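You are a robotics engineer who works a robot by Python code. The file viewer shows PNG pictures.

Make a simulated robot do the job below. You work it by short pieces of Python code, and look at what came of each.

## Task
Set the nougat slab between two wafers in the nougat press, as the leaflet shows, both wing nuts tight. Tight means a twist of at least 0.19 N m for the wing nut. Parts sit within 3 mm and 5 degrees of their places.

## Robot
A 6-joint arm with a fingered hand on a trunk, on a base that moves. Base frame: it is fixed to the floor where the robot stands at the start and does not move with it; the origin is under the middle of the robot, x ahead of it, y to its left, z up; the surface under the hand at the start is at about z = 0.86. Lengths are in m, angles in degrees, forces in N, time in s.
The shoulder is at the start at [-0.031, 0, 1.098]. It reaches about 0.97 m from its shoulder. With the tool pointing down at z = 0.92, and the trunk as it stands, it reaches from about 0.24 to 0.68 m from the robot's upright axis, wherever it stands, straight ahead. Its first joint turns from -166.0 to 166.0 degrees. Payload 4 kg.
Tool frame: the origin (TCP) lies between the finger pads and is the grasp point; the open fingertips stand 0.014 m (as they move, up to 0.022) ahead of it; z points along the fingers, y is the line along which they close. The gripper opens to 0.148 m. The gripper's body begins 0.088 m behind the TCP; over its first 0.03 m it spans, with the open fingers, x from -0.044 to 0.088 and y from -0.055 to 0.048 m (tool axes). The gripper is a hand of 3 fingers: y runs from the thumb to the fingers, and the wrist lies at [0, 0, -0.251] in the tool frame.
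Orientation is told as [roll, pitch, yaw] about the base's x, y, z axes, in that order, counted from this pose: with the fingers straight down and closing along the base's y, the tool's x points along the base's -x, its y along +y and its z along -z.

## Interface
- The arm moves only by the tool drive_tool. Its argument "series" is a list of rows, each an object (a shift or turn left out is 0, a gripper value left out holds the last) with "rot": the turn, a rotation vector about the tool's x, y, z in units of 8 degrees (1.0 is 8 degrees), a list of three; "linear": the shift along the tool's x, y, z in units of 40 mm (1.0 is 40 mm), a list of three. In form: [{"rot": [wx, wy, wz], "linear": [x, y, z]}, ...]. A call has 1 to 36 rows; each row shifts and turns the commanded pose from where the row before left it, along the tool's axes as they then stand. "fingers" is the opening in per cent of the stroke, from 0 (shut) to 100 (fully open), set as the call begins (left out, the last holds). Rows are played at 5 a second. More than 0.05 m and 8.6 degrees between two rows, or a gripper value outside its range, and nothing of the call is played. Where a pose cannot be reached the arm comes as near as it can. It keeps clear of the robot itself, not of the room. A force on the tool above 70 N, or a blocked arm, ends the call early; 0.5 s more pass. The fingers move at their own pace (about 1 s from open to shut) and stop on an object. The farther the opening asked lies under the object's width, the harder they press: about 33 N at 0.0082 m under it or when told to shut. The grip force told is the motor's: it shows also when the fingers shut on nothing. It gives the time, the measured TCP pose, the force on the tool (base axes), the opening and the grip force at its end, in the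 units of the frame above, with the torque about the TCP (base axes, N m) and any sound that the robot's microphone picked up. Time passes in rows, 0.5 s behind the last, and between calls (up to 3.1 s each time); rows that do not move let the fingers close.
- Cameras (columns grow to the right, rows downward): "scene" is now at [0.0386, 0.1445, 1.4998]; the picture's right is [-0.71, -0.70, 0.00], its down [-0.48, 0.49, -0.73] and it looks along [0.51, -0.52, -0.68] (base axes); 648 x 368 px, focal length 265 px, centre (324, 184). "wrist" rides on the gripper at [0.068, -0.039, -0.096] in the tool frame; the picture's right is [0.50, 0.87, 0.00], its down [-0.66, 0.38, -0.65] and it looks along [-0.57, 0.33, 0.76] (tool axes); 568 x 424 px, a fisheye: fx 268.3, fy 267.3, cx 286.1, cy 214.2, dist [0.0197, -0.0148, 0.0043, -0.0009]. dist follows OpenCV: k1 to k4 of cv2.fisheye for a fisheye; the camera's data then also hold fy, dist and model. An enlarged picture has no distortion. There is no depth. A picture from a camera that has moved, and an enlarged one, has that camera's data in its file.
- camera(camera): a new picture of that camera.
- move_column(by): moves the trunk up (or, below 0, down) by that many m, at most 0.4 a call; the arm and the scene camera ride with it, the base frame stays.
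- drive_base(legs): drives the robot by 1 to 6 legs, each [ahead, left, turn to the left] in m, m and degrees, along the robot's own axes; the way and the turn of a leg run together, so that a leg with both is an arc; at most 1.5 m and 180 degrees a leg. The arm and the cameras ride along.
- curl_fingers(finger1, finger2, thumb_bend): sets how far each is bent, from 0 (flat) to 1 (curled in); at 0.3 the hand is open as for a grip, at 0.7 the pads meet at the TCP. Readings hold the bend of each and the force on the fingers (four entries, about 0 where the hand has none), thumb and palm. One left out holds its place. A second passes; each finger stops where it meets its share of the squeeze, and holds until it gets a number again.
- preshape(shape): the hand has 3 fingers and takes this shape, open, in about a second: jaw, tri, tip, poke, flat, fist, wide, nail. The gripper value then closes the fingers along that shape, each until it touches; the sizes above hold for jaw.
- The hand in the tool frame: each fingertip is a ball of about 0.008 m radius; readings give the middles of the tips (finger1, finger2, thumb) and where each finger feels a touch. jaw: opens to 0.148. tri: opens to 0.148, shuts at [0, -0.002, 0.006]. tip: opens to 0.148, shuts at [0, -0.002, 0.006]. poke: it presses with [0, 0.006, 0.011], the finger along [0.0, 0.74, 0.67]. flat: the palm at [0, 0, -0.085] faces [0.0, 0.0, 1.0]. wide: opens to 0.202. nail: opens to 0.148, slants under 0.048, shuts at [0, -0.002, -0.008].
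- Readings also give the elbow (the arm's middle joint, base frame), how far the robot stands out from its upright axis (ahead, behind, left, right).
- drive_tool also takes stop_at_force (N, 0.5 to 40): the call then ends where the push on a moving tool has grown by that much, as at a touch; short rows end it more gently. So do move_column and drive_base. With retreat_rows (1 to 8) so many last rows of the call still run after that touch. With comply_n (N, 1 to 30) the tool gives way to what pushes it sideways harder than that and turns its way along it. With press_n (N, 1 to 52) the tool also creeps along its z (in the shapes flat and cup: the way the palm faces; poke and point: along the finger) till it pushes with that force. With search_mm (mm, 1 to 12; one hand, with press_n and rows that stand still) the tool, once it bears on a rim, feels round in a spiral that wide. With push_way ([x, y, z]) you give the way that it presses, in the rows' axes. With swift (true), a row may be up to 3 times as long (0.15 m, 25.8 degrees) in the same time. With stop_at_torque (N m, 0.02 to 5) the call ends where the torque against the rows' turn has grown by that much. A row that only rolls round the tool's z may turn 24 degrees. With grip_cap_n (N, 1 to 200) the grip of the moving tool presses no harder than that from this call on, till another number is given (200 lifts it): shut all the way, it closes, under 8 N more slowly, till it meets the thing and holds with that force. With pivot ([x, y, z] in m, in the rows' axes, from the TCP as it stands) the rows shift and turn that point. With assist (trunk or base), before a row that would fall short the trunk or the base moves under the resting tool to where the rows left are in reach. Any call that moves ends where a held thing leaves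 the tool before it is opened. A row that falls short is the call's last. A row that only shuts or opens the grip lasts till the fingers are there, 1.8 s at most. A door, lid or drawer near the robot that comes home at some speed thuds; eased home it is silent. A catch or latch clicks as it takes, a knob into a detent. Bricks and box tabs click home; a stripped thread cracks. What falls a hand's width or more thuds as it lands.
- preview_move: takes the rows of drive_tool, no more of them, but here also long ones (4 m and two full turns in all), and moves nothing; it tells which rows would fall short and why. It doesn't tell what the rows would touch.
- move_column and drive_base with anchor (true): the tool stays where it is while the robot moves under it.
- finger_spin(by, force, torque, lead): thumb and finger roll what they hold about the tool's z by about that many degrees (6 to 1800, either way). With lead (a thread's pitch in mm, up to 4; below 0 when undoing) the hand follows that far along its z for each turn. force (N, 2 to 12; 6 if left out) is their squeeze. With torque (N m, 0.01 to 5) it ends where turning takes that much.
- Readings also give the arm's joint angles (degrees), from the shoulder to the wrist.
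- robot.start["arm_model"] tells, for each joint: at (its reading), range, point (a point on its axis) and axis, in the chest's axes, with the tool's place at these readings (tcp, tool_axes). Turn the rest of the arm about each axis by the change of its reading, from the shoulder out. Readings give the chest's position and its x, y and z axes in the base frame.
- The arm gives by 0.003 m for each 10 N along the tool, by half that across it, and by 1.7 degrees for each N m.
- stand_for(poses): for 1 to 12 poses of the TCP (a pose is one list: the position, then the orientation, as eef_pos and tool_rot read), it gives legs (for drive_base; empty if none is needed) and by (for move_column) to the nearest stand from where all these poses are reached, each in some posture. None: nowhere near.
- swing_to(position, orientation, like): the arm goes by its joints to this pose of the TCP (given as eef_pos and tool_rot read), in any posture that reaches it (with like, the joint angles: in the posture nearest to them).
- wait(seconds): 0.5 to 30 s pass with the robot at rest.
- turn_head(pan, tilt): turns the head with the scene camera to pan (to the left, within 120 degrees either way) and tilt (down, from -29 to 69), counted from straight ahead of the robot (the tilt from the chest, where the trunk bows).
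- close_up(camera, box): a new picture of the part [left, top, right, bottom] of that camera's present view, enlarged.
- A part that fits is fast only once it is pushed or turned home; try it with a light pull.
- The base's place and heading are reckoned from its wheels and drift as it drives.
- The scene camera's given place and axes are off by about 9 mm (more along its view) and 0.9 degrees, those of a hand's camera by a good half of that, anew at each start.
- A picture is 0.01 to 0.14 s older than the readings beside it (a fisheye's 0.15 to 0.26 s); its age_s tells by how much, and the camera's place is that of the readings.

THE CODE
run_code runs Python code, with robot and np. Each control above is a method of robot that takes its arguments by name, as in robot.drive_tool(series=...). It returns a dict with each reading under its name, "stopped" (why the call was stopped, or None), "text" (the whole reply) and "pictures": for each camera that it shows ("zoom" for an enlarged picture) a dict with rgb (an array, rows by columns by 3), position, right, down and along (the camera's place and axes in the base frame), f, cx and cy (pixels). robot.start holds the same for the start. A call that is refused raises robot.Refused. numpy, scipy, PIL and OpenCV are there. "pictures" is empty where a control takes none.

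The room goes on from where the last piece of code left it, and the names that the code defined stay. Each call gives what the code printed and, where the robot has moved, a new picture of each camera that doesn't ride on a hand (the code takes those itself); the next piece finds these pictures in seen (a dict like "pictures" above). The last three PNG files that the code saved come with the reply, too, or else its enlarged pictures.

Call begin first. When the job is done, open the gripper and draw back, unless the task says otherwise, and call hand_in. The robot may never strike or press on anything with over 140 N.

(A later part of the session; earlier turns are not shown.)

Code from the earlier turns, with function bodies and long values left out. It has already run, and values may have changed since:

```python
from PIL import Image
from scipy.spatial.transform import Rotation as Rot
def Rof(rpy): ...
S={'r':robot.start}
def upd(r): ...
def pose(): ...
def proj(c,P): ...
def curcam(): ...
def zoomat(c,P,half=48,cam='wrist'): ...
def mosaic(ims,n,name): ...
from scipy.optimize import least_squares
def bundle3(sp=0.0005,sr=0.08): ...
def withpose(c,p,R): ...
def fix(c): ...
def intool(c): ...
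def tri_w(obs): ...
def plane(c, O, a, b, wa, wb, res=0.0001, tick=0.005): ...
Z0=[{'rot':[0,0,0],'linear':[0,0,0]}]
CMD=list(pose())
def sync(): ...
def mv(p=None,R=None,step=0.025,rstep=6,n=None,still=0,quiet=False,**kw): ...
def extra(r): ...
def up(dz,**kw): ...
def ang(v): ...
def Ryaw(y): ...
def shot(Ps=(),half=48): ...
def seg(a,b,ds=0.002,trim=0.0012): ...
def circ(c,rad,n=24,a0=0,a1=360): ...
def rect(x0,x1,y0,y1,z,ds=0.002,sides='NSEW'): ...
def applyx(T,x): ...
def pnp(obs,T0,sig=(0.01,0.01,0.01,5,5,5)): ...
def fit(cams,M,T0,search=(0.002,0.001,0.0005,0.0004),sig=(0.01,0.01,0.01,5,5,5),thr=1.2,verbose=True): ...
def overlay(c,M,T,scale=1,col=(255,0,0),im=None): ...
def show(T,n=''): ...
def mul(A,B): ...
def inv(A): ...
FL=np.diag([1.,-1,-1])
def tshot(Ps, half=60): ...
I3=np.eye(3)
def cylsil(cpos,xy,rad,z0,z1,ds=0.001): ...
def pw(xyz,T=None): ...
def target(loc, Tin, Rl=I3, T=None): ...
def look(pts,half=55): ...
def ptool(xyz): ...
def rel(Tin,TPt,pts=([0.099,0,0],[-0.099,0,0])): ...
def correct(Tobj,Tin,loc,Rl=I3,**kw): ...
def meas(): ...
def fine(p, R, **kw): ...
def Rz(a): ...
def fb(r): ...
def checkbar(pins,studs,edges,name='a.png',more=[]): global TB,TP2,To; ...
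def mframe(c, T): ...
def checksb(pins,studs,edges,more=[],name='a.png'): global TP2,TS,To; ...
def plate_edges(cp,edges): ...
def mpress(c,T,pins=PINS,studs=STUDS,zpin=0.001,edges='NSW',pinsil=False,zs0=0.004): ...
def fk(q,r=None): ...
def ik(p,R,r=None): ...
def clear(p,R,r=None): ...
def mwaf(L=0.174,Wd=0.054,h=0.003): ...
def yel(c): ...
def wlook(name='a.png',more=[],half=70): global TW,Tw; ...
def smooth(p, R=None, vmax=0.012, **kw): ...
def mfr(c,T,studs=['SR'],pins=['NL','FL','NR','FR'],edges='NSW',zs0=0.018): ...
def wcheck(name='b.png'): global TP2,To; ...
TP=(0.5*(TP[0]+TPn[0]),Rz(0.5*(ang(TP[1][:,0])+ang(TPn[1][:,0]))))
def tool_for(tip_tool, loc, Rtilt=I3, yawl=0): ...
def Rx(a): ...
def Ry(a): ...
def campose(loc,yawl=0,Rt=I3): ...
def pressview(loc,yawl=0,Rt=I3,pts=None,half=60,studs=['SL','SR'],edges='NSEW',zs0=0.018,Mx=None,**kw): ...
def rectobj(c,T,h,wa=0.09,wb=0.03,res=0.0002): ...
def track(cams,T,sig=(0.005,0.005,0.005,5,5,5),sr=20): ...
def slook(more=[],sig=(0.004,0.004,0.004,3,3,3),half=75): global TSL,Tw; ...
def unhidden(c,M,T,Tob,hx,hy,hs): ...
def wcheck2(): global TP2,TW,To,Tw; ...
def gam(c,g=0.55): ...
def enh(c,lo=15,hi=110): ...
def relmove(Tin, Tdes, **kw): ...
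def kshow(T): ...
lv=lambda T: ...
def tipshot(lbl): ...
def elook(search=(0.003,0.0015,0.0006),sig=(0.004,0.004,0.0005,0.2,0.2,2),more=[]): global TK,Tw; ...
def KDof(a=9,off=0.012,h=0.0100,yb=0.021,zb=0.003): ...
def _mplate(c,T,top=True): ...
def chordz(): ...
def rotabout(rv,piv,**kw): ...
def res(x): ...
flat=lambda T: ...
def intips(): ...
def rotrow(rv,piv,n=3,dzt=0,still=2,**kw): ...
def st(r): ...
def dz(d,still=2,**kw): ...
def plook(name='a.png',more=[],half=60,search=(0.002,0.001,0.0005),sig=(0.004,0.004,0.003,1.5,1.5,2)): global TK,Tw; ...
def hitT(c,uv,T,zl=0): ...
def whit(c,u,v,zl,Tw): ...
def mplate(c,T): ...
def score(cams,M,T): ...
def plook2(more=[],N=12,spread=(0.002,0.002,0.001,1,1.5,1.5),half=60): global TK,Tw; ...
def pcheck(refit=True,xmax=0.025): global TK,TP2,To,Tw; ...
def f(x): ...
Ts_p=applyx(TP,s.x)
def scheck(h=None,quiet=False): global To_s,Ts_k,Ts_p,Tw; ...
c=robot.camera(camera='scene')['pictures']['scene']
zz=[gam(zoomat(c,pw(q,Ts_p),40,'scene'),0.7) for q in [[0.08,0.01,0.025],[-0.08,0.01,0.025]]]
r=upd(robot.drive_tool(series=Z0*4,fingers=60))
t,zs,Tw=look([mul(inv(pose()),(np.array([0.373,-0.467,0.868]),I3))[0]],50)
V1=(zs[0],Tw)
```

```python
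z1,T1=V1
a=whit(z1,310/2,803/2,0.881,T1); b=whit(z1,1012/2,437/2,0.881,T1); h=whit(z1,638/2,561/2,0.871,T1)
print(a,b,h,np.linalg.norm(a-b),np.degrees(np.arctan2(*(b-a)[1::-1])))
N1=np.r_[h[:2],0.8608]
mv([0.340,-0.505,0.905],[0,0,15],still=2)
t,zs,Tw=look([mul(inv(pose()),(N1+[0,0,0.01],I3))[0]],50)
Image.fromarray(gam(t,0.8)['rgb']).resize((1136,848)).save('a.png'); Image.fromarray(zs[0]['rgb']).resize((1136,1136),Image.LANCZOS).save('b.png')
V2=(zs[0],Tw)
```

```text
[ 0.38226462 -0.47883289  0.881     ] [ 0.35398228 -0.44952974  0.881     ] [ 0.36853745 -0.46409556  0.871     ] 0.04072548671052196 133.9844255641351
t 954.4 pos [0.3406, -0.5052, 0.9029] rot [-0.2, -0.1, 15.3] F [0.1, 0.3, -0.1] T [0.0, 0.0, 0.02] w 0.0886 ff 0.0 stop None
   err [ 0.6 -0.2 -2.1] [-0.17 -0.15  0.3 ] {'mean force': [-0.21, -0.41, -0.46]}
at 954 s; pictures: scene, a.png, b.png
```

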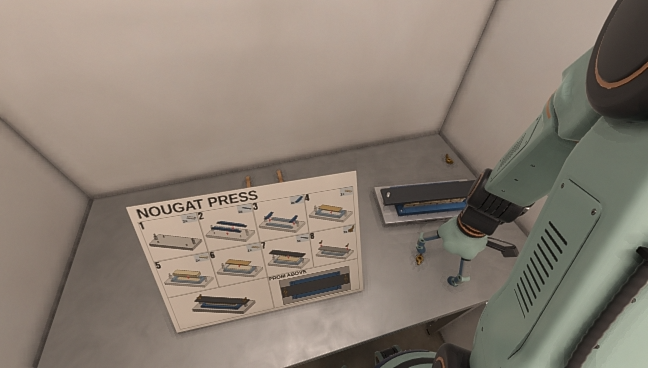

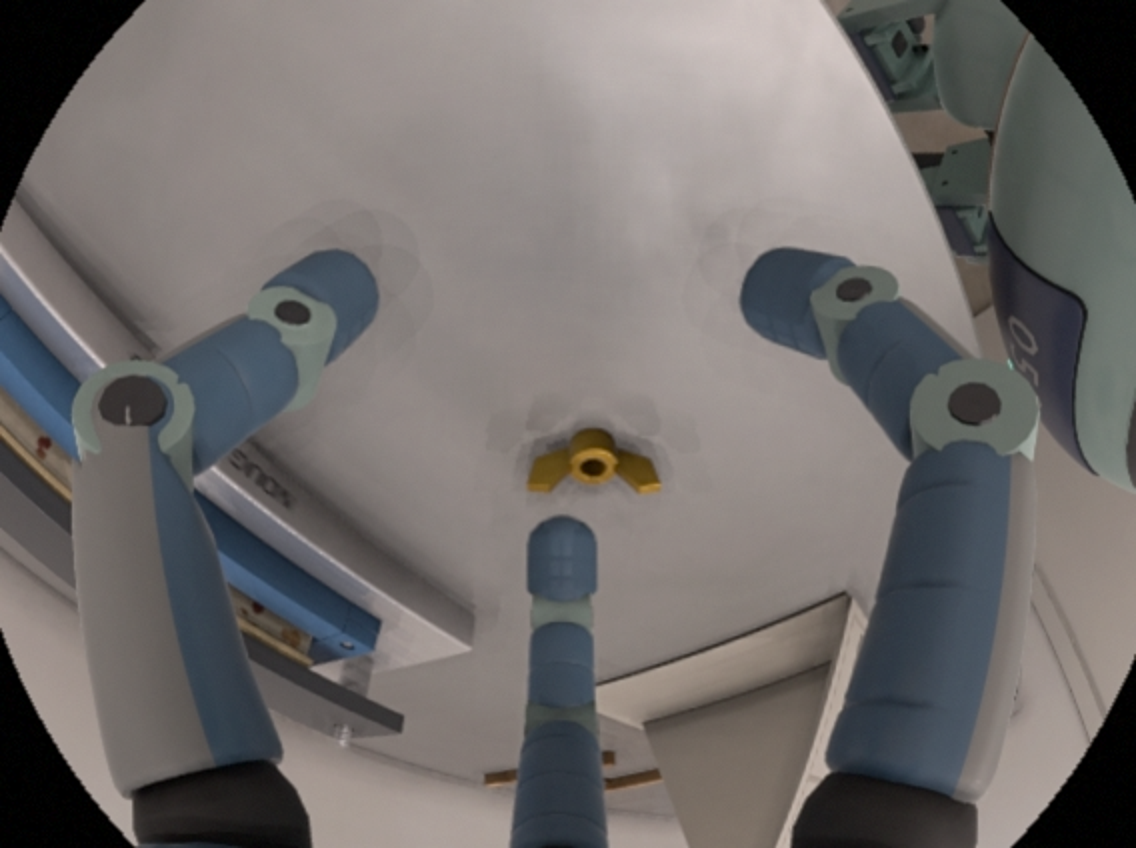

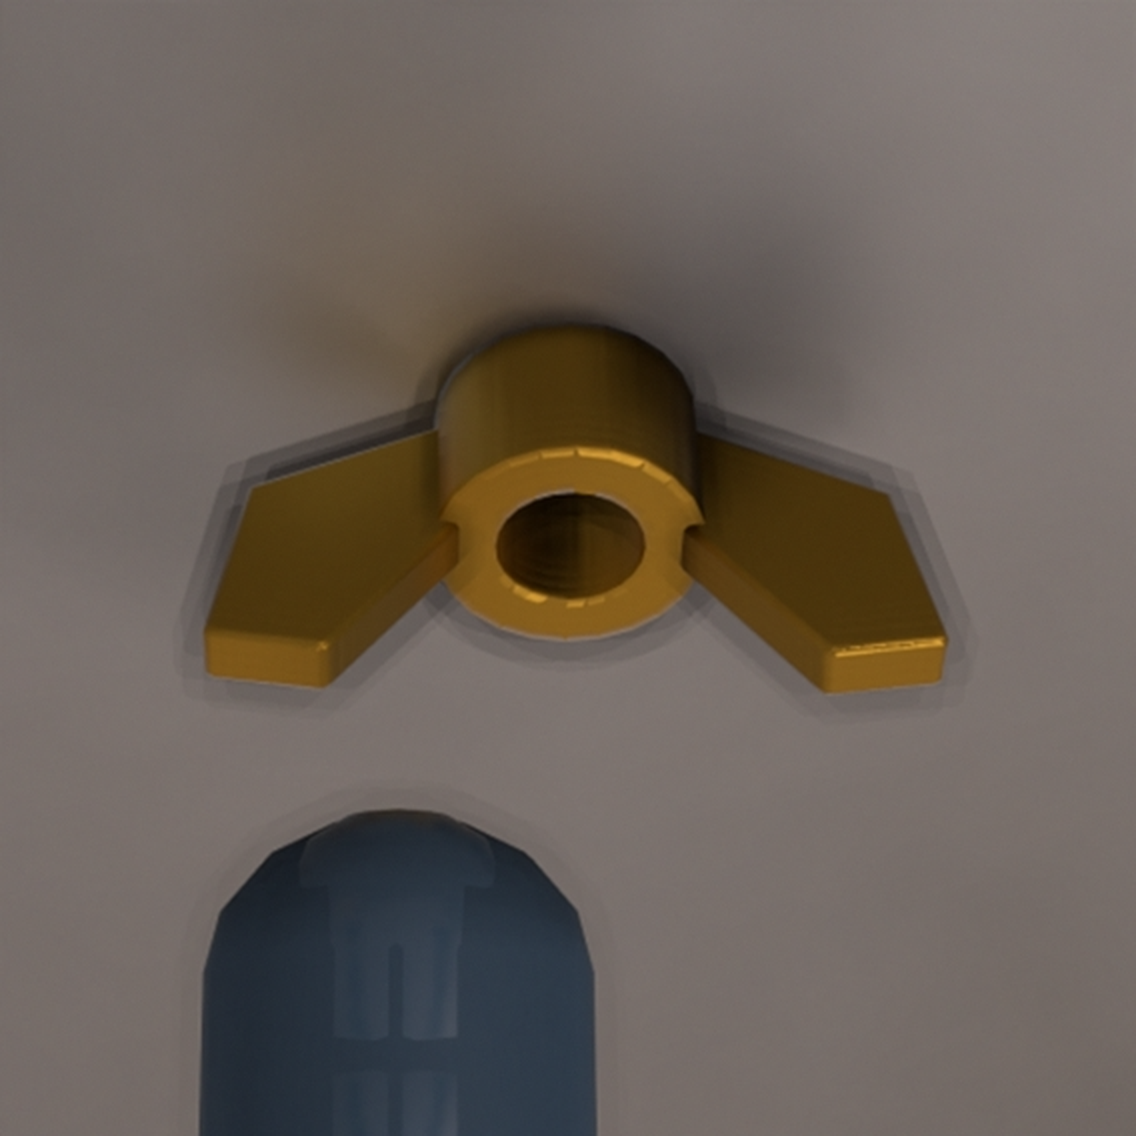

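```python
def nutpts(p):
    Rh,Hh,th,xo,zo,xi,zi,xb,zb,zr,rh=p
    return dict(c=[0,0,Hh],Lon=[-xo,th,zo],Lof=[-xo,-th,zo],Lin=[-xi,th,zi],Lif=[-xi,-th,zi],Lb=[-xb,th,zb],Lr=[-np.sqrt(Rh**2-th**2),th,zr],Ron=[xo,th,zo],Rof=[xo,-th,zo],Rin=[xi,th,zi],Rif=[xi,-th,zi],Rb=[xb,th,zb],Rr=[np.sqrt(Rh**2-th**2),th,zr],
       bn=[0,Rh,0],tn=[0,Rh,Hh],tf=[0,-Rh,Hh],hl=[-rh,0,Hh],hr=[rh,0,Hh])
O=[(V1,dict(c=(638,561),Lon=(295,782),Lof=(328,830),Lin=(398,738),Lif=(430,785),Lb=(330,676),Ron=(1000,408),Rof=(1026,465),Rin=(880,477),Rif=(907,536),Rb=(931,348))),
   (V2,dict(c=(571,546),bn=(567,323),tn=(572,448),tf=(570,638),hl=(497,545),hr=(645,547),Lon=(205,632),Lof=(208,676),Lin=(328,643),Lif=(330,688),Lb=(252,489),Lr=(438,431),Ron=(947,638),Rof=(942,681),Rin=(832,652),Rif=(825,693),Rb=(888,494),Rr=(698,432)))]
def f(x):
    P=nutpts(x[3:14]); out=[]
    for k,((zc,T),o) in enumerate(O):
        Tn=mul(inv(T),(np.r_[x[:2],0.8608]+x[14+3*k:17+3*k],Rz(x[2])))
        for n_,uv in o.items(): out+=list(proj(zc,pw(P[n_],Tn))[0]-np.array(uv)/2)
    return np.r_[out,x[14:]/0.0006]
x0=np.r_[N1[:2],134,0.008,0.010,0.002,0.020,0.020,0.014,0.020,0.018,0.008,0.002,0.004,np.zeros(6)]
s=least_squares(f,x0,x_scale=np.r_[0.001,0.001,1,np.ones(17)*0.001]); print(np.abs(s.fun).max().round(2),np.sqrt((s.fun**2).mean()).round(2))
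print(s.x[:3]); print(dict(zip('Rh,Hh,th,xo,zo,xi,zi,xb,zb,zr,rh'.split(','),(s.x[3:14]*1000).round(2)))); print((s.x[14:]*1000).round(2))
NP=s.x[3:14].copy(); TN=(np.r_[s.x[:2],0.8608],Rz(s.x[2]))
```

```text
2.74 0.97
[  0.3678904   -0.46418924 134.52427369]
{'Rh': np.float64(7.88), 'Hh': np.float64(10.73), 'th': np.float64(1.68), 'xo': np.float64(20.57), 'zo': np.float64(19.56), 'xi': np.float64(13.96), 'zi': np.float64(20.52), 'xb': np.float64(18.63), 'zb': np.float64(7.95), 'zr': np.float64(2.75), 'rh': np.float64(4.31)}
[ 0.61  0.13 -0.07 -0.61 -0.13 -0.11]
at 954 s; pictures: none, as the robot has not moved
```

```python
def mnut(c,T,full=True):
    Rh,Hh,th,xo,zo,xi,zi,xb,zb,zr,rh=NP
    cp=T[1].T@(c['position']-T[0]); out=[circ([0,0,Hh],rh,40)]
    C=circ([0,0,Hh-0.0002],Rh-0.0001,60); out.append(C[abs(C[:,1])>0.003])
    sy=np.sign(cp[1])
    for s in (1,-1):
        out+=[seg([s*xi,-sy*th,zi],[s*xo,-sy*th,zo],0.0006),seg([s*xo,-th,zo],[s*xo,th,zo],0.0006),seg([s*xo,sy*th,zo],[s*xb,sy*th,zb],0.001),seg([s*0.0085,-sy*th,Hh+0.002],[s*xi,-sy*th,zi],0.001)]
    return np.vstack(out)
def nlook(Tn,more=[],half=40,search=(0.001,0.0005,0.0003),sig=(0.002,0.002,0.0005,0.3,0.3,4),mask=None):
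    global Tw
    t,zs,Tw=look([pw([0,0,0.012],Tn)]+more,half)
    M=mnut(t,Tn)
    if mask: M=M[mask(M)]
    T=fit([gam(zs[0])],M,Tn,search=search,sig=sig,thr=2)
    mosaic([overlay(gam(z,0.8),M,T) for z in zs],2,'b.png'); return T,t,zs
up(0.02,quiet=True)
r=upd(robot.preshape(shape='tip'))
r=upd(robot.drive_tool(series=Z0*4,fingers=42,grip_cap_n=8)); st(r)
psi=134.52-180; Rg=Rof([0,0,psi])
pg=np.r_[TN[0][:2],0]+Rg@[0,0.0013,0]
mv(pg+[0,0,0.925],Rg,quiet=True); mv(pg+[0,0,0.900],Rg,still=2)
Tn,t,zs=nlook(mul(inv(pose()),TN)); show((Tn[0],FL@Tn[1]),'nut in tool'); show(mul(Tw,Tn))
```

```text
[0.34, -0.5054, 0.9243] [-0.3, 0.0, 15.2] [0.0, -0.06, 0.13] [0.1, 0.1, 0.1, 0.0, 0.0, 0.0] w 0.0618 ff 0.0 [[0.0335, 0.019, 0.0058], [-0.0343, 0.0184, 0.0063], [0.0009, -0.0386, 0.0058]] h [57.9, 57.4, 58.2] dz [None, None, None] 
t 962.2 pos [0.3681, -0.4644, 0.8965] rot [0.1, -0.1, -45.3] F [0.5, -0.6, 1.1] T [0.01, 0.01, 0.02] w 0.0623 ff 0.1 stop None
   err [-0.7 -1.1 -3.5] [-0.   -0.14  0.18] {'mean force': [0.09, -0.19, -0.73]}
fit n 139 of 158 median res 0.43 inl 0.94 dx mm [ 0.83 -1.63 -0.56] deg [ 0.73  0.11 -1.45]
nut in tool [ 1.19 -1.69 35.14] [ 0.83 -0.22  1.27]
 [ 366.04 -465.13  861.99] [ 7.0000e-01 -1.2000e-01  1.3603e+02]
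at 962 s; pictures: scene, b.png
```

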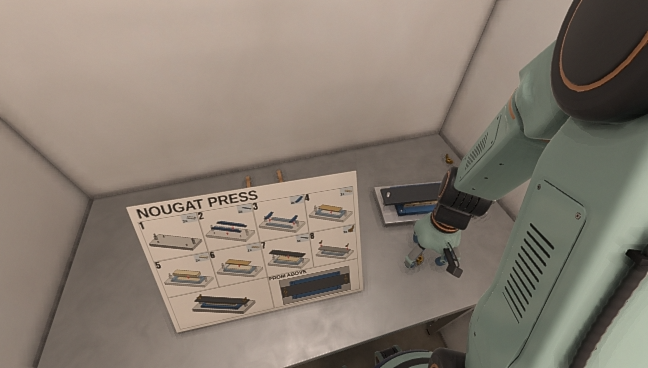

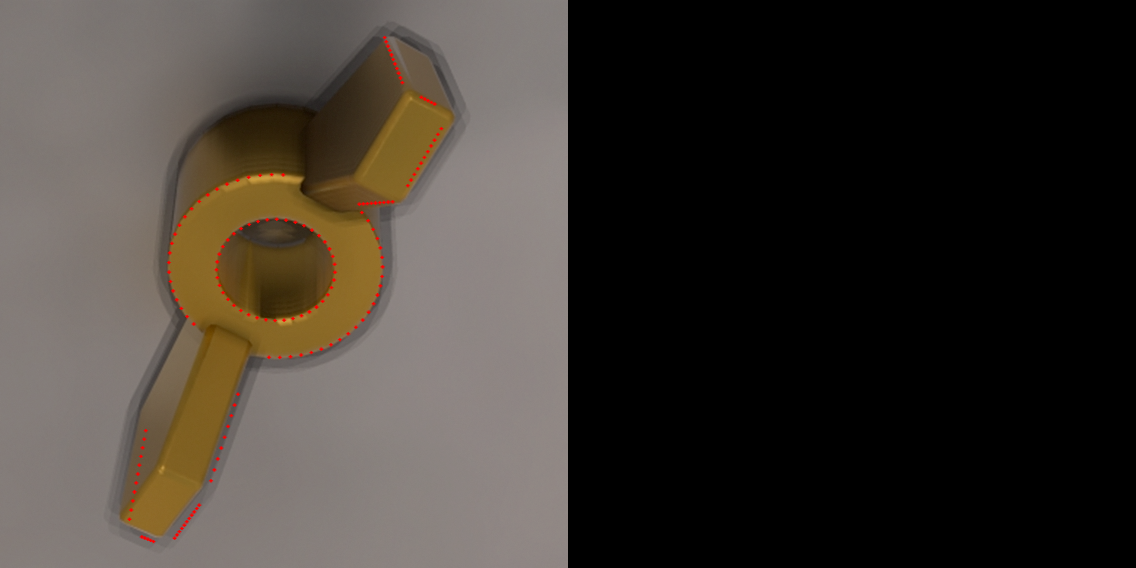

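```python
mv(CMD[0]+CMD[1]@[0.001,-0.0004,0.012],still=2,quiet=True); st(S['r'])
for d in [-0.002,-0.002,-0.001,-0.001,-0.001,-0.001,-0.001,-0.001]:
    r=dz(d)
    if r['mean force'][2]>1.5: break
r=dz(0.0012)
r=upd(robot.drive_tool(series=Z0*8,fingers=0,grip_cap_n=8)); st(r)
for i in range(2):
    r=upd(robot.wait(seconds=1.0)); st(r)
print(r.get('touch'))
t,zs,Tw=look([[0,0,0.003]],70); Image.fromarray(gam(zs[0],0.8)['rgb']).resize((1136,1136),Image.LANCZOS).save('b.png')
```

```text
[0.368, -0.4631, 0.8875] [0.1, -0.1, -45.3] [0.05, 0.08, -0.03] [0.0, 0.1, 0.0, 0.0, 0.1, 0.1] w 0.0623 ff 0.0 [[0.0336, 0.0186, 0.0059], [-0.0343, 0.0184, 0.0063], [0.0009, -0.0386, 0.0058]] h [21.1, 20.8, 21.1] dz [None, None, None] 
[0.3685, -0.4624, 0.8855] [0.1, -0.1, -45.3] [-0.17, 0.03, -0.13] [0.1, 0.1, 0.0, 0.0, 0.0, 0.1] w 0.0623 ff 0.0 [[0.0336, 0.0186, 0.0059], [-0.0343, 0.0184, 0.0063], [0.0009, -0.0386, 0.0058]] h [19.1, 18.8, 19.1] dz [None, None, None] 
[0.3667, -0.4642, 0.8829] [0.1, -0.1, -45.3] [0.35, -0.02, 0.01] [0.1, 0.0, 0.0, 0.1, 0.0, 0.1] w 0.0623 ff 0.0 [[0.0336, 0.0186, 0.0059], [-0.0343, 0.0184, 0.0063], [0.0009, -0.0386, 0.0058]] h [16.5, 16.2, 16.5] dz [None, None, None] 
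[0.3664, -0.4655, 0.882] [0.1, -0.1, -45.3] [0.21, -0.02, 0.04] [0.0, 0.0, 0.1, 0.0, 0.1, 0.0] w 0.0623 ff 0.0 [[0.0336, 0.0186, 0.0059], [-0.0343, 0.0184, 0.0063], [0.0009, -0.0386, 0.0058]] h [15.6, 15.3, 15.6] dz [None, None, None] 
[0.3686, -0.4639, 0.8815] [0.1, -0.1, -45.3] [-0.12, 0.09, 0.22] [0.0, 0.0, 0.0, 0.0, 0.0, 0.1] w 0.0623 ff 0.1 [[0.0336, 0.0186, 0.0059], [-0.0343, 0.0184, 0.0063], [0.0009, -0.0386, 0.0058]] h [15.1, 14.8, 15.1] dz [None, None, None] 
[0.3675, -0.4648, 0.8799] [0.1, -0.1, -45.3] [0.07, -0.21, 0.15] [0.0, 0.0, 0.0, 0.0, 0.1, 0.1] w 0.0623 ff 0.0 [[0.0336, 0.0186, 0.0059], [-0.0343, 0.0184, 0.0063], [0.0009, -0.0386, 0.0058]] h [13.5, 13.2, 13.5] dz [None, None, None] 
[0.3662, -0.4644, 0.8796] [0.1, -0.1, -45.3] [-0.23, -0.1, 0.22] [0.0, 0.0, 0.0, 0.0, 0.0, 0.0] w 0.0623 ff 0.0 [[0.0336, 0.0186, 0.0059], [-0.0343, 0.0184, 0.0063], [0.0009, -0.0386, 0.0058]] h [13.2, 12.9, 13.2] dz [None, None, None] 
[0.3678, -0.4648, 0.8799] [0.1, -0.1, -45.3] [0.19, -0.06, -0.17] [0.0, 0.0, 0.0, 0.1, 0.0, 0.0] w 0.0623 ff 0.0 [[0.0336, 0.0186, 0.0059], [-0.0343, 0.0184, 0.0063], [0.0009, -0.0386, 0.0058]] h [13.5, 13.2, 13.5] dz [None, None, None] 
[0.3675, -0.4648, 0.877] [0.1, -0.1, -45.3] [0.37, 0.11, -0.05] [0.1, 0.0, 0.0, 0.0, 0.0, 0.1] w 0.0623 ff 0.0 [[0.0336, 0.0186, 0.0059], [-0.0343, 0.0184, 0.0063], [0.0009, -0.0386, 0.0058]] h [10.6, 10.3, 10.6] dz [None, None, None] 
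[0.368, -0.4639, 0.8787] [0.1, -0.1, -45.3] [-0.14, 0.02, -0.51] [0.0, 0.0, 0.0, 0.0, 0.0, 0.0] w 0.0623 ff 0.0 [[0.0336, 0.0186, 0.0059], [-0.0343, 0.0184, 0.0063], [0.0009, -0.0386, 0.0058]] h [12.3, 12.0, 12.3] dz [None, None, None] 
[0.3679, -0.4639, 0.8791] [0.1, -0.1, -45.3] [-0.11, 0.09, 0.4] [4.4, 5.3, 0.0, 0.0, 5.7, 0.0] w 0.0119 ff 5.7 [[0.0087, 0.0058, 0.0057], [-0.0114, 0.0066, 0.0056], [-0.0003, -0.0148, 0.0058]] h [12.9, 13.0, 12.8] dz [2.1, 1.0, 1.9] 
[0.3679, -0.4639, 0.8791] [0.1, -0.1, -45.3] [-0.2, -0.06, 0.32] [4.4, 5.2, 0.1, 0.0, 5.8, 0.0] w 0.012 ff 5.9 [[0.0102, 0.0048, 0.005], [-0.0114, 0.0066, 0.0056], [-0.0003, -0.0148, 0.0058]] h [13.6, 13.0, 12.8] dz [1.6, 1.1, 1.9] 
[0.3679, -0.4639, 0.8791] [0.1, -0.1, -45.3] [-0.19, 0.06, 0.48] [4.4, 5.2, 0.0, 0.0, 5.9, 0.0] w 0.0117 ff 5.4 [[0.0102, 0.0048, 0.005], [-0.0114, 0.0066, 0.0056], [-0.0003, -0.0148, 0.0058]] h [13.6, 13.0, 12.8] dz [0.7, 1.3, 2.3] 
[[0.005, 0.0025, 0.0057], [-0.0073, 0.0024, 0.0069], [-0.0015, -0.0103, 0.0081]]
at 975 s; pictures: scene, b.png
```

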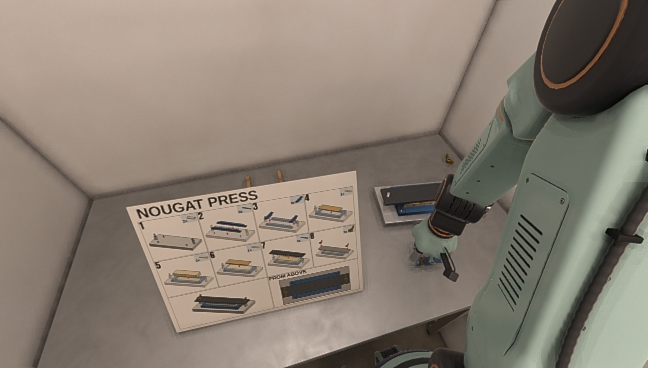

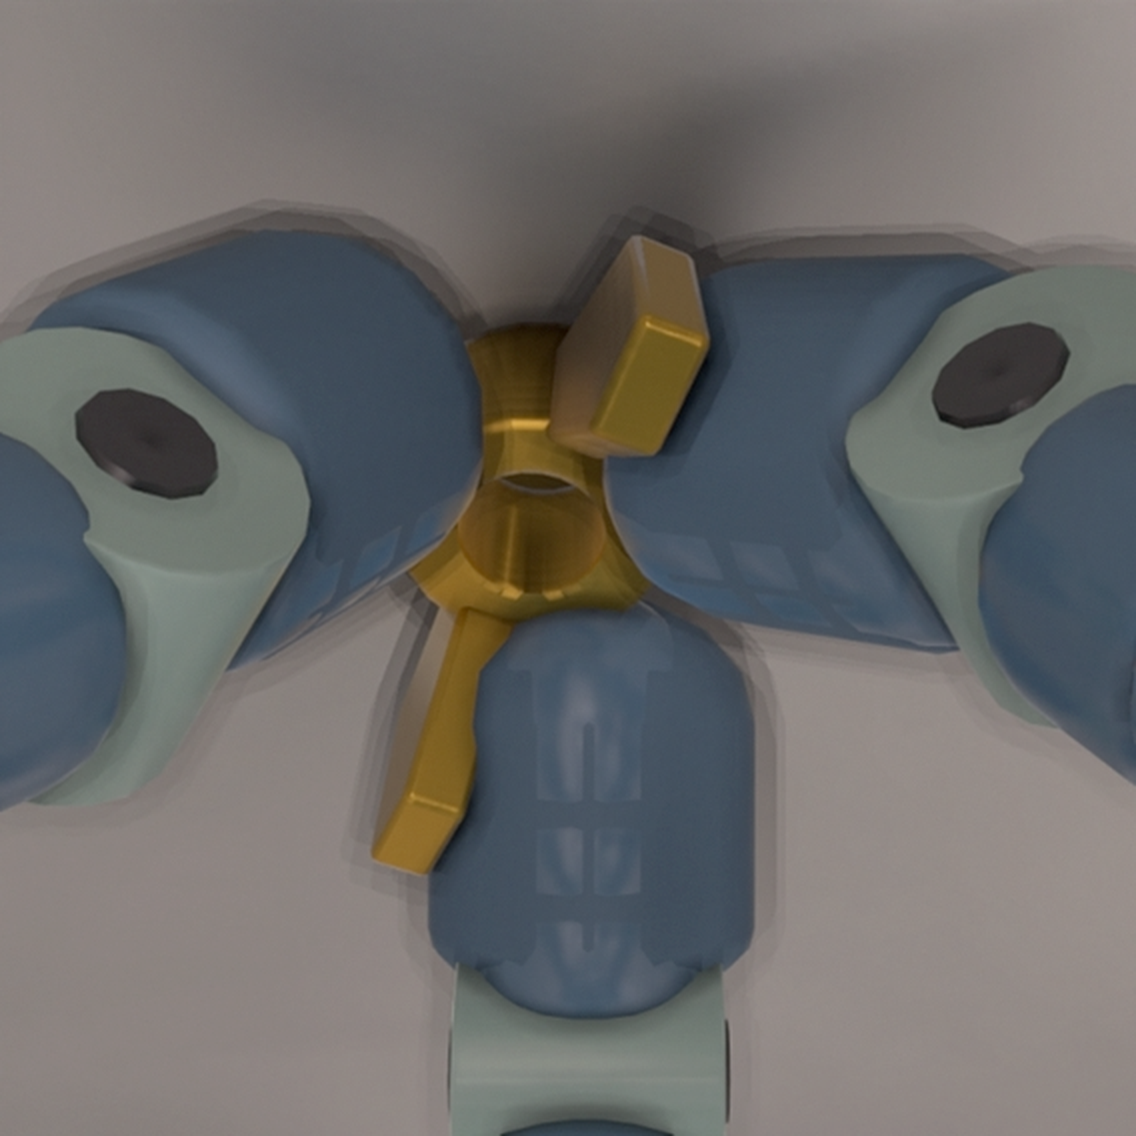

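```python
r=upd(robot.drive_tool(series=Z0*6,fingers=25)); st(r)
for d in [-0.002,-0.001,-0.001,-0.001,-0.001,-0.001,-0.001,-0.001]:
    r=dz(d)
    if r['mean force'][2]>1.2: break
r=dz(0.0008)
r=upd(robot.drive_tool(series=Z0*8,fingers=0,grip_cap_n=10)); st(r)
for i in range(2):
    r=upd(robot.wait(seconds=1.0)); st(r)
print(r.get('touch'))
t,zs,Tw=look([[0,0,0.003]],70); Image.fromarray(gam(zs[0],0.8)['rgb']).resize((1136,1136),Image.LANCZOS).save('b.png')
```

```text
[0.368, -0.4639, 0.879] [0.1, -0.1, -45.3] [-0.1, 0.08, 0.26] [0.1, 0.1, 0.0, 0.1, 0.0, 0.0] w 0.0384 ff 0.0 [[0.0226, 0.0142, 0.0057], [-0.0224, 0.013, 0.0054], [0.0004, -0.0266, 0.0056]] h [12.8, 13.2, 12.9] dz [None, None, None] 
[0.3667, -0.4639, 0.876] [0.1, 0.0, -45.3] [-0.16, 0.11, -0.06] [0.0, 0.0, 0.1, 0.1, 0.0, 0.0] w 0.0384 ff 0.2 [[0.0226, 0.0142, 0.0057], [-0.0224, 0.013, 0.0054], [0.0004, -0.0266, 0.0056]] h [9.8, 10.1, 9.9] dz [None, None, None] 
[0.3685, -0.4638, 0.8763] [0.1, -0.1, -45.3] [-0.19, -0.13, -0.07] [0.1, 0.1, 0.0, 0.1, 0.0, 0.1] w 0.0384 ff 0.0 [[0.0226, 0.0142, 0.0057], [-0.0224, 0.013, 0.0054], [0.0004, -0.0266, 0.0056]] h [10.1, 10.5, 10.2] dz [None, None, None] 
[0.3685, -0.4646, 0.8758] [0.1, -0.1, -45.3] [0.03, 0.42, 0.02] [0.2, 0.1, 0.1, 0.1, 0.0, 0.1] w 0.0384 ff 0.1 [[0.0226, 0.0142, 0.0057], [-0.0224, 0.013, 0.0054], [0.0004, -0.0266, 0.0056]] h [9.6, 10.0, 9.7] dz [None, None, None] 
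[0.3685, -0.4643, 0.8759] [0.1, 0.0, -45.3] [0.35, 0.44, 3.12] [3.2, 1.3, 0.1, 0.0, 0.0, 0.0] w 0.0374 ff 0.1 [[0.0232, 0.0127, 0.0058], [-0.0224, 0.013, 0.0054], [0.0004, -0.0266, 0.0056]] h [9.6, 10.0, 9.8] dz [8.7, 9.0, None] 
[0.3686, -0.4645, 0.8759] [0.1, 0.0, -45.3] [0.54, 0.33, 1.97] [0.8, 0.1, 0.1, 0.1, 0.0, 0.0] w 0.0384 ff 0.1 [[0.0232, 0.0127, 0.0058], [-0.0231, 0.0125, 0.0051], [0.0004, -0.0266, 0.0056]] h [9.6, 10.3, 9.8] dz [8.9, None, None] 
[0.368, -0.4643, 0.8758] [0.1, -0.1, -45.3] [0.12, 0.02, 1.24] [7.8, 4.9, 0.1, 0.1, 7.4, 0.0] w 0.0129 ff 6.8 [[0.0112, 0.0077, 0.0059], [-0.0098, 0.0067, 0.0048], [-0.0001, -0.0145, 0.0058]] h [9.4, 10.5, 9.5] dz [0.2, 1.2, -0.3] 
[0.3681, -0.4643, 0.8758] [0.1, -0.1, -45.3] [0.62, 0.12, 1.09] [9.7, 5.5, 0.0, 0.0, 9.5, 0.1] w 0.0122 ff 8.9 [[0.011, 0.0062, 0.0057], [-0.0098, 0.0053, 0.0059], [-0.0001, -0.0145, 0.0058]] h [9.6, 9.4, 9.5] dz [0.1, 0.1, 0.2] 
[0.3681, -0.4642, 0.876] [0.0, -0.1, -45.3] [0.37, 0.57, 1.75] [11.6, 6.6, 0.0, 0.0, 12.5, 0.1] w 0.0113 ff 9.8 [[0.0111, 0.006, 0.0063], [-0.0093, 0.0054, 0.0048], [-0.0001, -0.0145, 0.0058]] h [9.2, 10.7, 9.7] dz [0.4, 0.2, 1.1] 
[[0.0078, 0.0033, 0.0067], [-0.0049, 0.0015, 0.005], [0.0007, -0.0107, 0.0069]]
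at 986 s; pictures: scene, b.png
```

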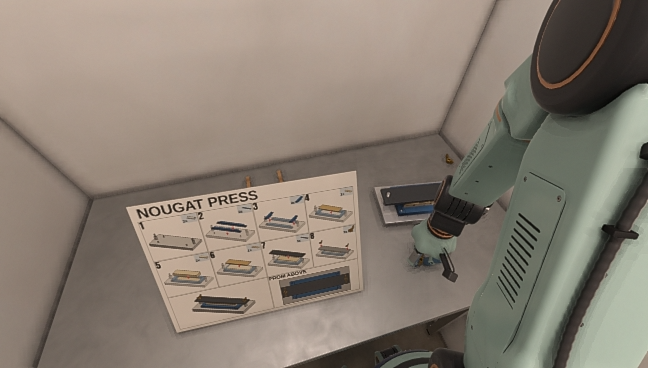

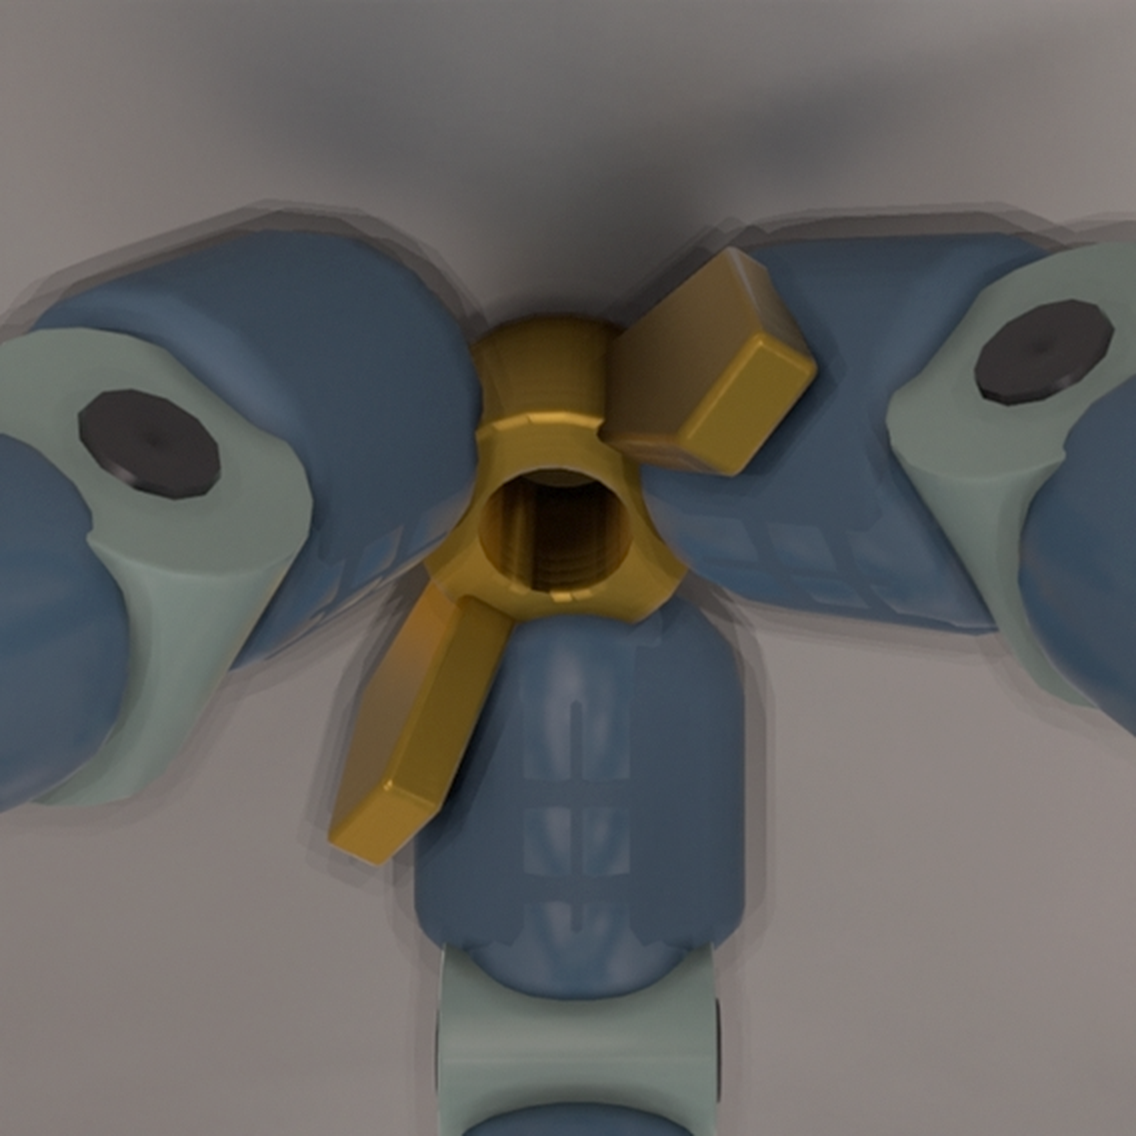

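```python
r=upd(robot.drive_tool(series=Z0*5,grip_cap_n=6)); st(r)
sync(); up(0.03,step=0.006,still=3); st(S['r'])
r=upd(robot.wait(seconds=2)); st(r); print(r.get('touch'))
t,zs,Tw=look([[0,0,0.002]],50); Image.fromarray(gam(zs[0],0.7)['rgb']).resize((1136,1136),Image.LANCZOS).save('b.png')
```

```text
[0.3678, -0.4634, 0.8757] [0.0, -0.1, -45.3] [0.58, 0.56, 1.88] [8.8, 3.0, 0.1, 0.0, 9.9, 0.0] w 0.0113 ff 5.8 [[0.0105, 0.0059, 0.006], [-0.0104, 0.0054, 0.0059], [0.0001, -0.0168, 0.0054]] h [9.2, 9.3, 9.8] dz [0.2, 0.3, 2.6] 
t 988.5 pos [0.3664, -0.4649, 0.9057] rot [0.1, -0.1, -45.3] F [-0.3, -0.1, -0.6] T [0.05, 0.0, 0.0] w 0.0111 ff 6.2 stop None
   err [-1.4 -1.5 -0. ] [ 0.07 -0.07  0.  ] {'mean force': [-0.19, 0.26, -0.03], 'touch': [[0.0077, 0.003, 0.0058], [-0.0053, 0.002, 0.0059], [0.0018, -0.0103, 0.0054]]}
[0.3664, -0.4649, 0.9057] [0.1, -0.1, -45.3] [-0.19, 0.26, -0.03] [8.0, 2.9, 0.1, 0.1, 7.0, 0.1] w 0.0111 ff 6.2 [[0.0105, 0.0059, 0.006], [-0.0108, 0.0052, 0.0057], [0.0001, -0.0168, 0.0054]] h [39.2, 39.5, 39.8] dz [-0.2, 0.2, 0.0] 
[0.3664, -0.4649, 0.9057] [0.1, -0.1, -45.3] [0.04, -0.01, -0.4] [8.0, 2.9, 0.1, 0.0, 7.1, 0.0] w 0.0111 ff 6.5 [[0.0105, 0.0059, 0.006], [-0.0108, 0.0052, 0.0057], [0.0001, -0.0168, 0.0054]] h [39.2, 39.5, 39.8] dz [0.0, 0.4, 0.9] 
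[[0.007, 0.0024, 0.006], [-0.0052, 0.0012, 0.0061], [0.0021, -0.0096, 0.0063]]
at 991 s; pictures: scene, b.png
```

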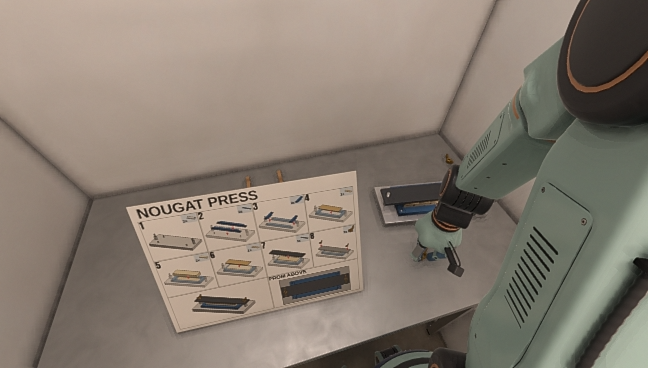

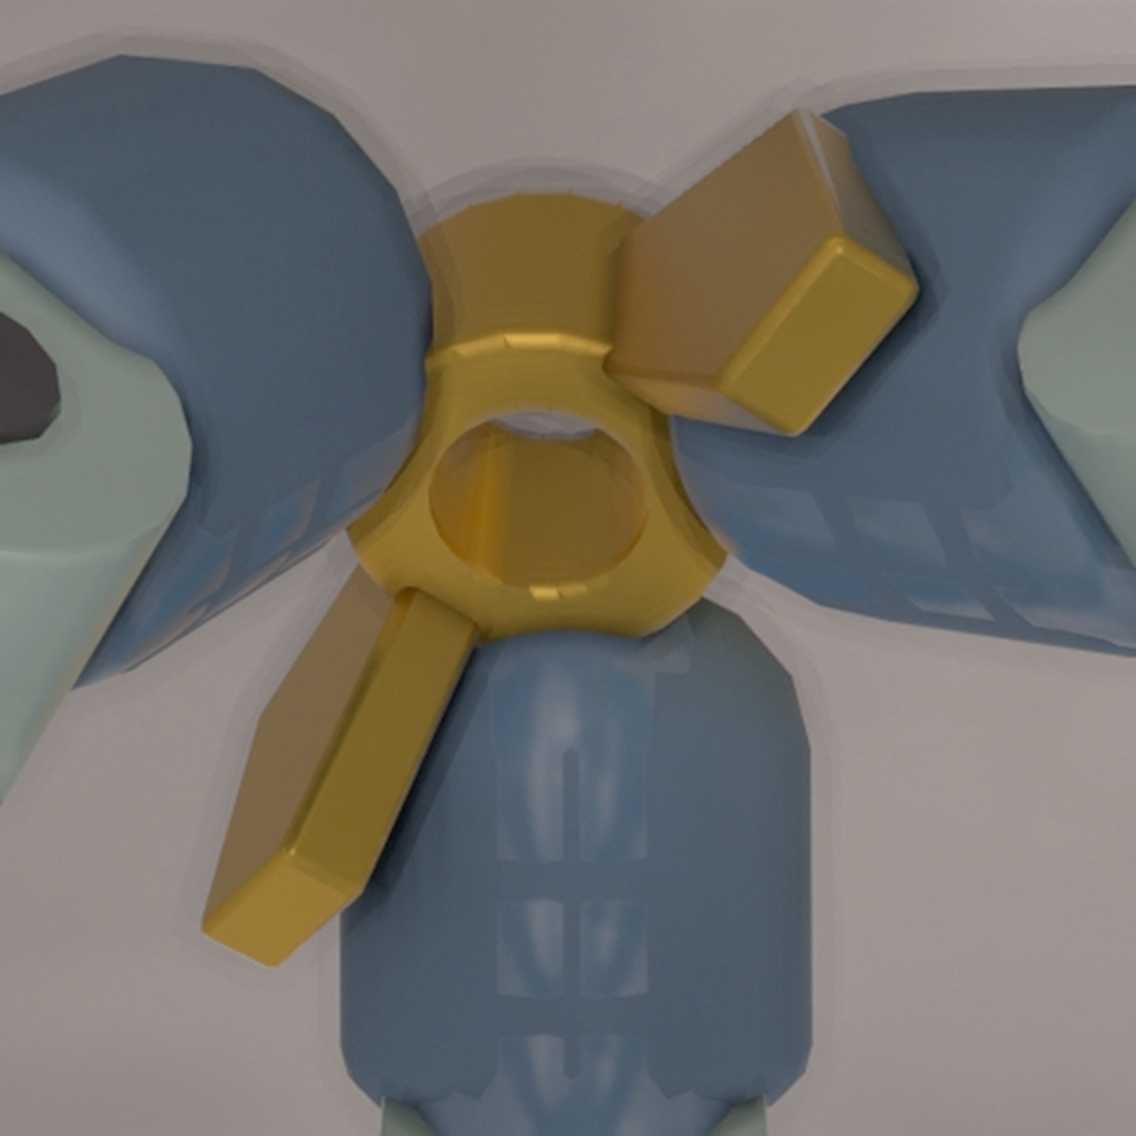

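```python
def nutpnp(zc,o,T0,sig=(0.003,0.003,0.002,5,5,20),sc=2):
    P=nutpts(NP); sg_=np.r_[sig[:3],np.radians(sig[3:])]
    f=lambda x:np.r_[np.concatenate([(proj(zc,pw(P[k],applyx(T0,x)))[0]-np.array(uv)/sc)*(3 if k=='c' else 1) for k,uv in o.items()])/1.5,x/sg_]
    s=least_squares(f,np.zeros(6),x_scale=sg_); print('res',np.abs(s.fun[:-6]).max().round(1),np.sqrt((s.fun[:-6]**2).mean()).round(2)); return applyx(T0,s.x)
def nshow(T): print('nut in tool mm',(T[0]*1000).round(2),'deg',Rot.from_matrix(T[1]@FLn.T).as_rotvec(degrees=True).round(2))
FLn=np.diag([1.,-1,-1])
TNh=nutpnp(zs[0],dict(c=(539,497),Ron=(838,237),Rof=(919,290),Rin=(718,388),Rif=(797,436),Rb=(800,110),Lon=(203,929),Lof=(275,967),Lin=(290,850),Lif=(362,892),Lb=(260,718)),(np.array([0,-0.002,0.0148]),FLn)); nshow(TNh)
def mnut2(T):
    Rh,Hh,th,xo,zo,xi,zi,xb,zb,zr,rh=NP
    out=[circ([0,0,Hh],rh,40)]
    C=circ([0,0,0.0002],Rh,80); a=np.degrees(np.arctan2(C[:,1],C[:,0])); out.append(C[(a>15)&(a<60)])
    out+=[seg([xo,-th,zo],[xi,-th,zi],0.0005),seg([xb,-th,zb],[xo,-th,zo],0.001),seg([0.009,th,zr+0.0005],[xb,th,zb],0.001),seg([0.009,-th,Hh+0.0025],[xi,-th,zi],0.001)]
    out+=[seg([-xo,-th,zo],[-xi,-th,zi],0.0005),seg([-xo,-th,zo],[-xo,th,zo],0.0005),seg([-xb,th,zb],[-xo,th,zo],0.001),seg([-0.011,th,zr+0.0015],[-xb,th,zb],0.001),seg([-0.009,-th,Hh+0.0025],[-xi,-th,zi],0.001)]
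    return np.vstack(out)
MN=mnut2(TNh)
T2=fit([gam(zs[0])],MN,TNh,search=(0.0005,0.0003,0.0002),sig=(0.001,0.001,0.001,2,2,3),thr=2); nshow(T2)
Image.fromarray(overlay(gam(zs[0],0.7),MN,T2,2)).save('b.png')
```

```text
res 1.1 0.7
nut in tool mm [ 1.55 -2.37 14.56] deg [-0.99  0.61  6.48]
fit n 118 of 138 median res 0.17 inl 1.0 dx mm [-0.55  0.03  0.31] deg [ 0.61 -0.74  0.5 ]
nut in tool mm [ 1.   -2.33 14.87] deg [-0.43 -0.16  6.97]
at 991 s; pictures: b.png
```

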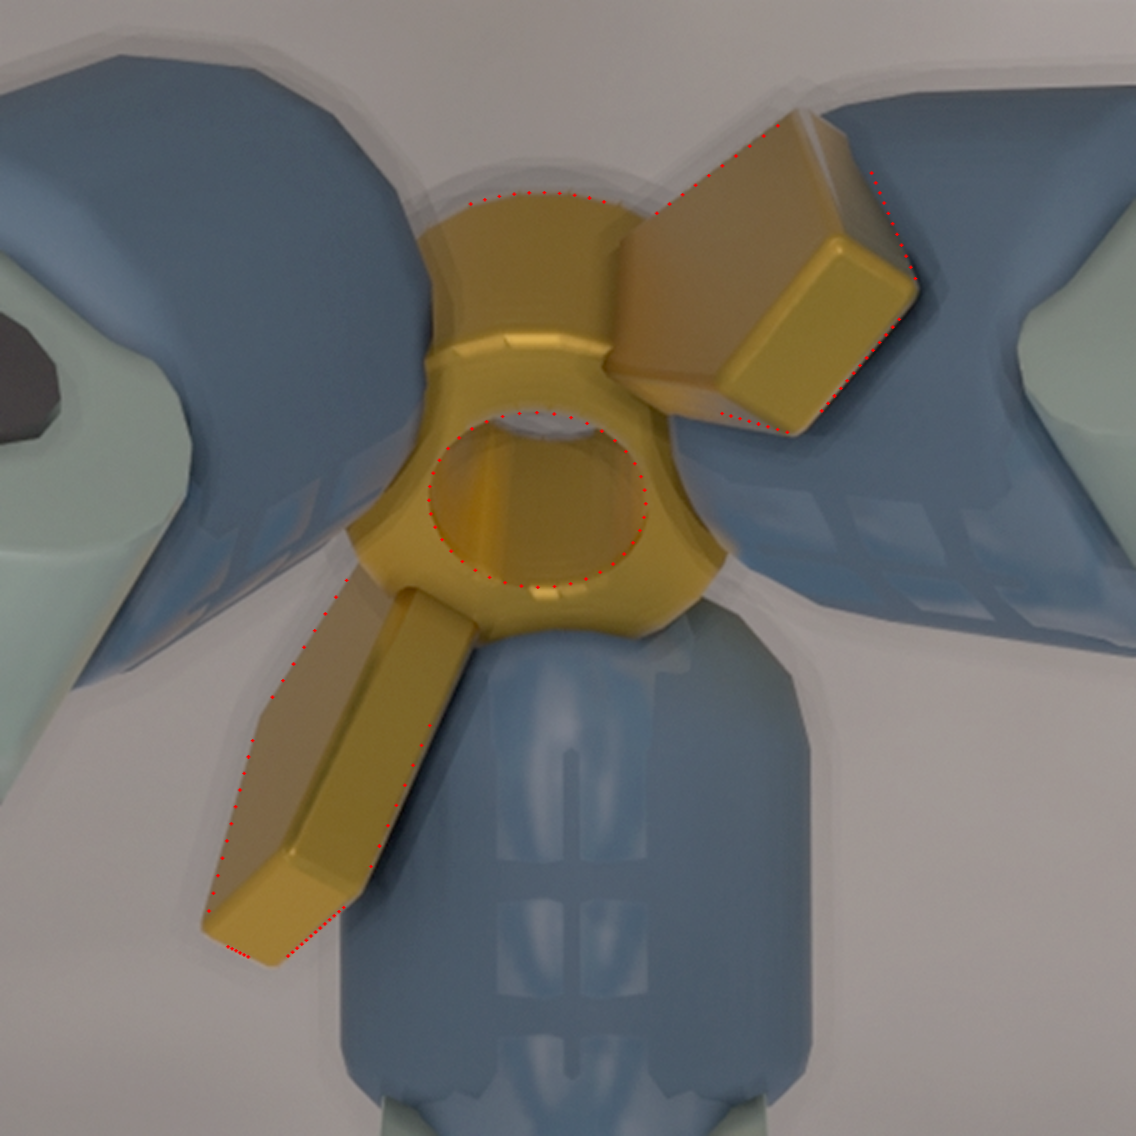

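```python
TNh=T2
SLw=pw([0.132,0,0.0498],TP); SRw=pw([-0.132,0,0.0498],TP); print(SLw,SRw)
def nutpose(Sw,h,psi,Tn=None):
    Tn=Tn or TNh; R=Rof([0,0,psi]); return Sw+[0,0,h]-R@Tn[0],R
for ps in (50,-40,-130,-220,-250):
    p,R=nutpose(SLw,0.0,ps); print(ps,clear(p,R))
up(0.075,quiet=True)
p,R=nutpose(SLw,0.035,50); mv(p,R,still=1)
p,R=nutpose(SLw,0.012,50); mv(p,R,step=0.008,still=3); st(S['r']); print(S['r']['joint angles'])
t,zs,Tw=look([[0,0,0.012],ptool([0.132,0,0.044])],70)
Image.fromarray(gam(t,0.8)['rgb']).resize((1136,848)).save('a.png'); Image.fromarray(gam(zs[1],0.7)['rgb']).resize((1136,1136),Image.LANCZOS).save('b.png')
```

```text
[ 0.543948   -0.45419818  0.933     ] [ 0.48750776 -0.71209448  0.933     ]
50 {'q': array([  19.,   20.,    0.,  112.,    4.,   41., -162.]), 'cost': np.float64(0.0), 'fore': np.float64(0.162), 'upper': np.float64(0.323), 'hand': np.float64(0.15), 'elbow': array([ 0.305, -0.36 ,  1.435])}
-40 {'q': array([ 19.,  20.,   0., 111.,   4.,  41., -72.]), 'cost': np.float64(0.0), 'fore': np.float64(0.164), 'upper': np.float64(0.321), 'hand': np.float64(0.152), 'elbow': array([ 0.307, -0.361,  1.433])}
-130 {'q': array([ 20.,  20.,   0., 111.,   4.,  41.,  18.]), 'cost': np.float64(0.0), 'fore': np.float64(0.166), 'upper': np.float64(0.322), 'hand': np.float64(0.155), 'elbow': array([ 0.307, -0.362,  1.433])}
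-220 {'q': array([ 20.,  20.,   0., 112.,   4.,  41., 108.]), 'cost': np.float64(0.0), 'fore': np.float64(0.165), 'upper': np.float64(0.323), 'hand': np.float64(0.153), 'elbow': array([ 0.304, -0.362,  1.435])}
-250 {'q': array([  19.,   20.,    0.,  112.,    4.,   41., -222.]), 'cost': np.float64(0.0), 'fore': np.float64(0.163), 'upper': np.float64(0.323), 'hand': np.float64(0.151), 'elbow': array([ 0.304, -0.361,  1.435])}
t 995.3 pos [0.5424, -0.452, 0.9809] rot [0.1, -0.6, 50.1] F [0.2, -0.6, -0.4] T [0.0, -0.01, 0.0] w 0.0115 ff 6.0 stop None
   err [-0.4 -0.1 -2. ] [ 0.52 -0.31  0.1 ] {'touch': [[0.0077, 0.0029, 0.0058], [-0.0055, 0.0012, 0.0065], [0.0019, -0.0117, 0.0066]]}
t 996.7 pos [0.5418, -0.4516, 0.9586] rot [0.1, -0.5, 49.9] F [0.4, 0.3, -1.3] T [-0.01, 0.03, 0.01] w 0.0116 ff 6.6 stop None
   err [-1.   0.3 -1.3] [ 0.45 -0.25 -0.1 ] {'mean force': [-0.08, -0.05, -0.36], 'touch': [[0.0085, 0.0023, 0.0063], [-0.0052, 0.002, 0.0059], [0.0018, -0.0109, 0.0061]]}
[0.5418, -0.4516, 0.9586] [0.1, -0.5, 49.9] [-0.08, -0.05, -0.36] [8.5, 3.0, 0.0, 0.1, 7.5, 0.0] w 0.0116 ff 6.6 [[0.0105, 0.0059, 0.006], [-0.0103, 0.0062, 0.006], [0.0001, -0.0168, 0.0054]] h [92.0, 92.2, 92.7] dz [0.3, -0.1, 0.7] 
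[19.6, 18.8, 0.0, 111.5, 4.6, 42.3, -162.5]
at 997 s; pictures: scene, a.png, b.png
```

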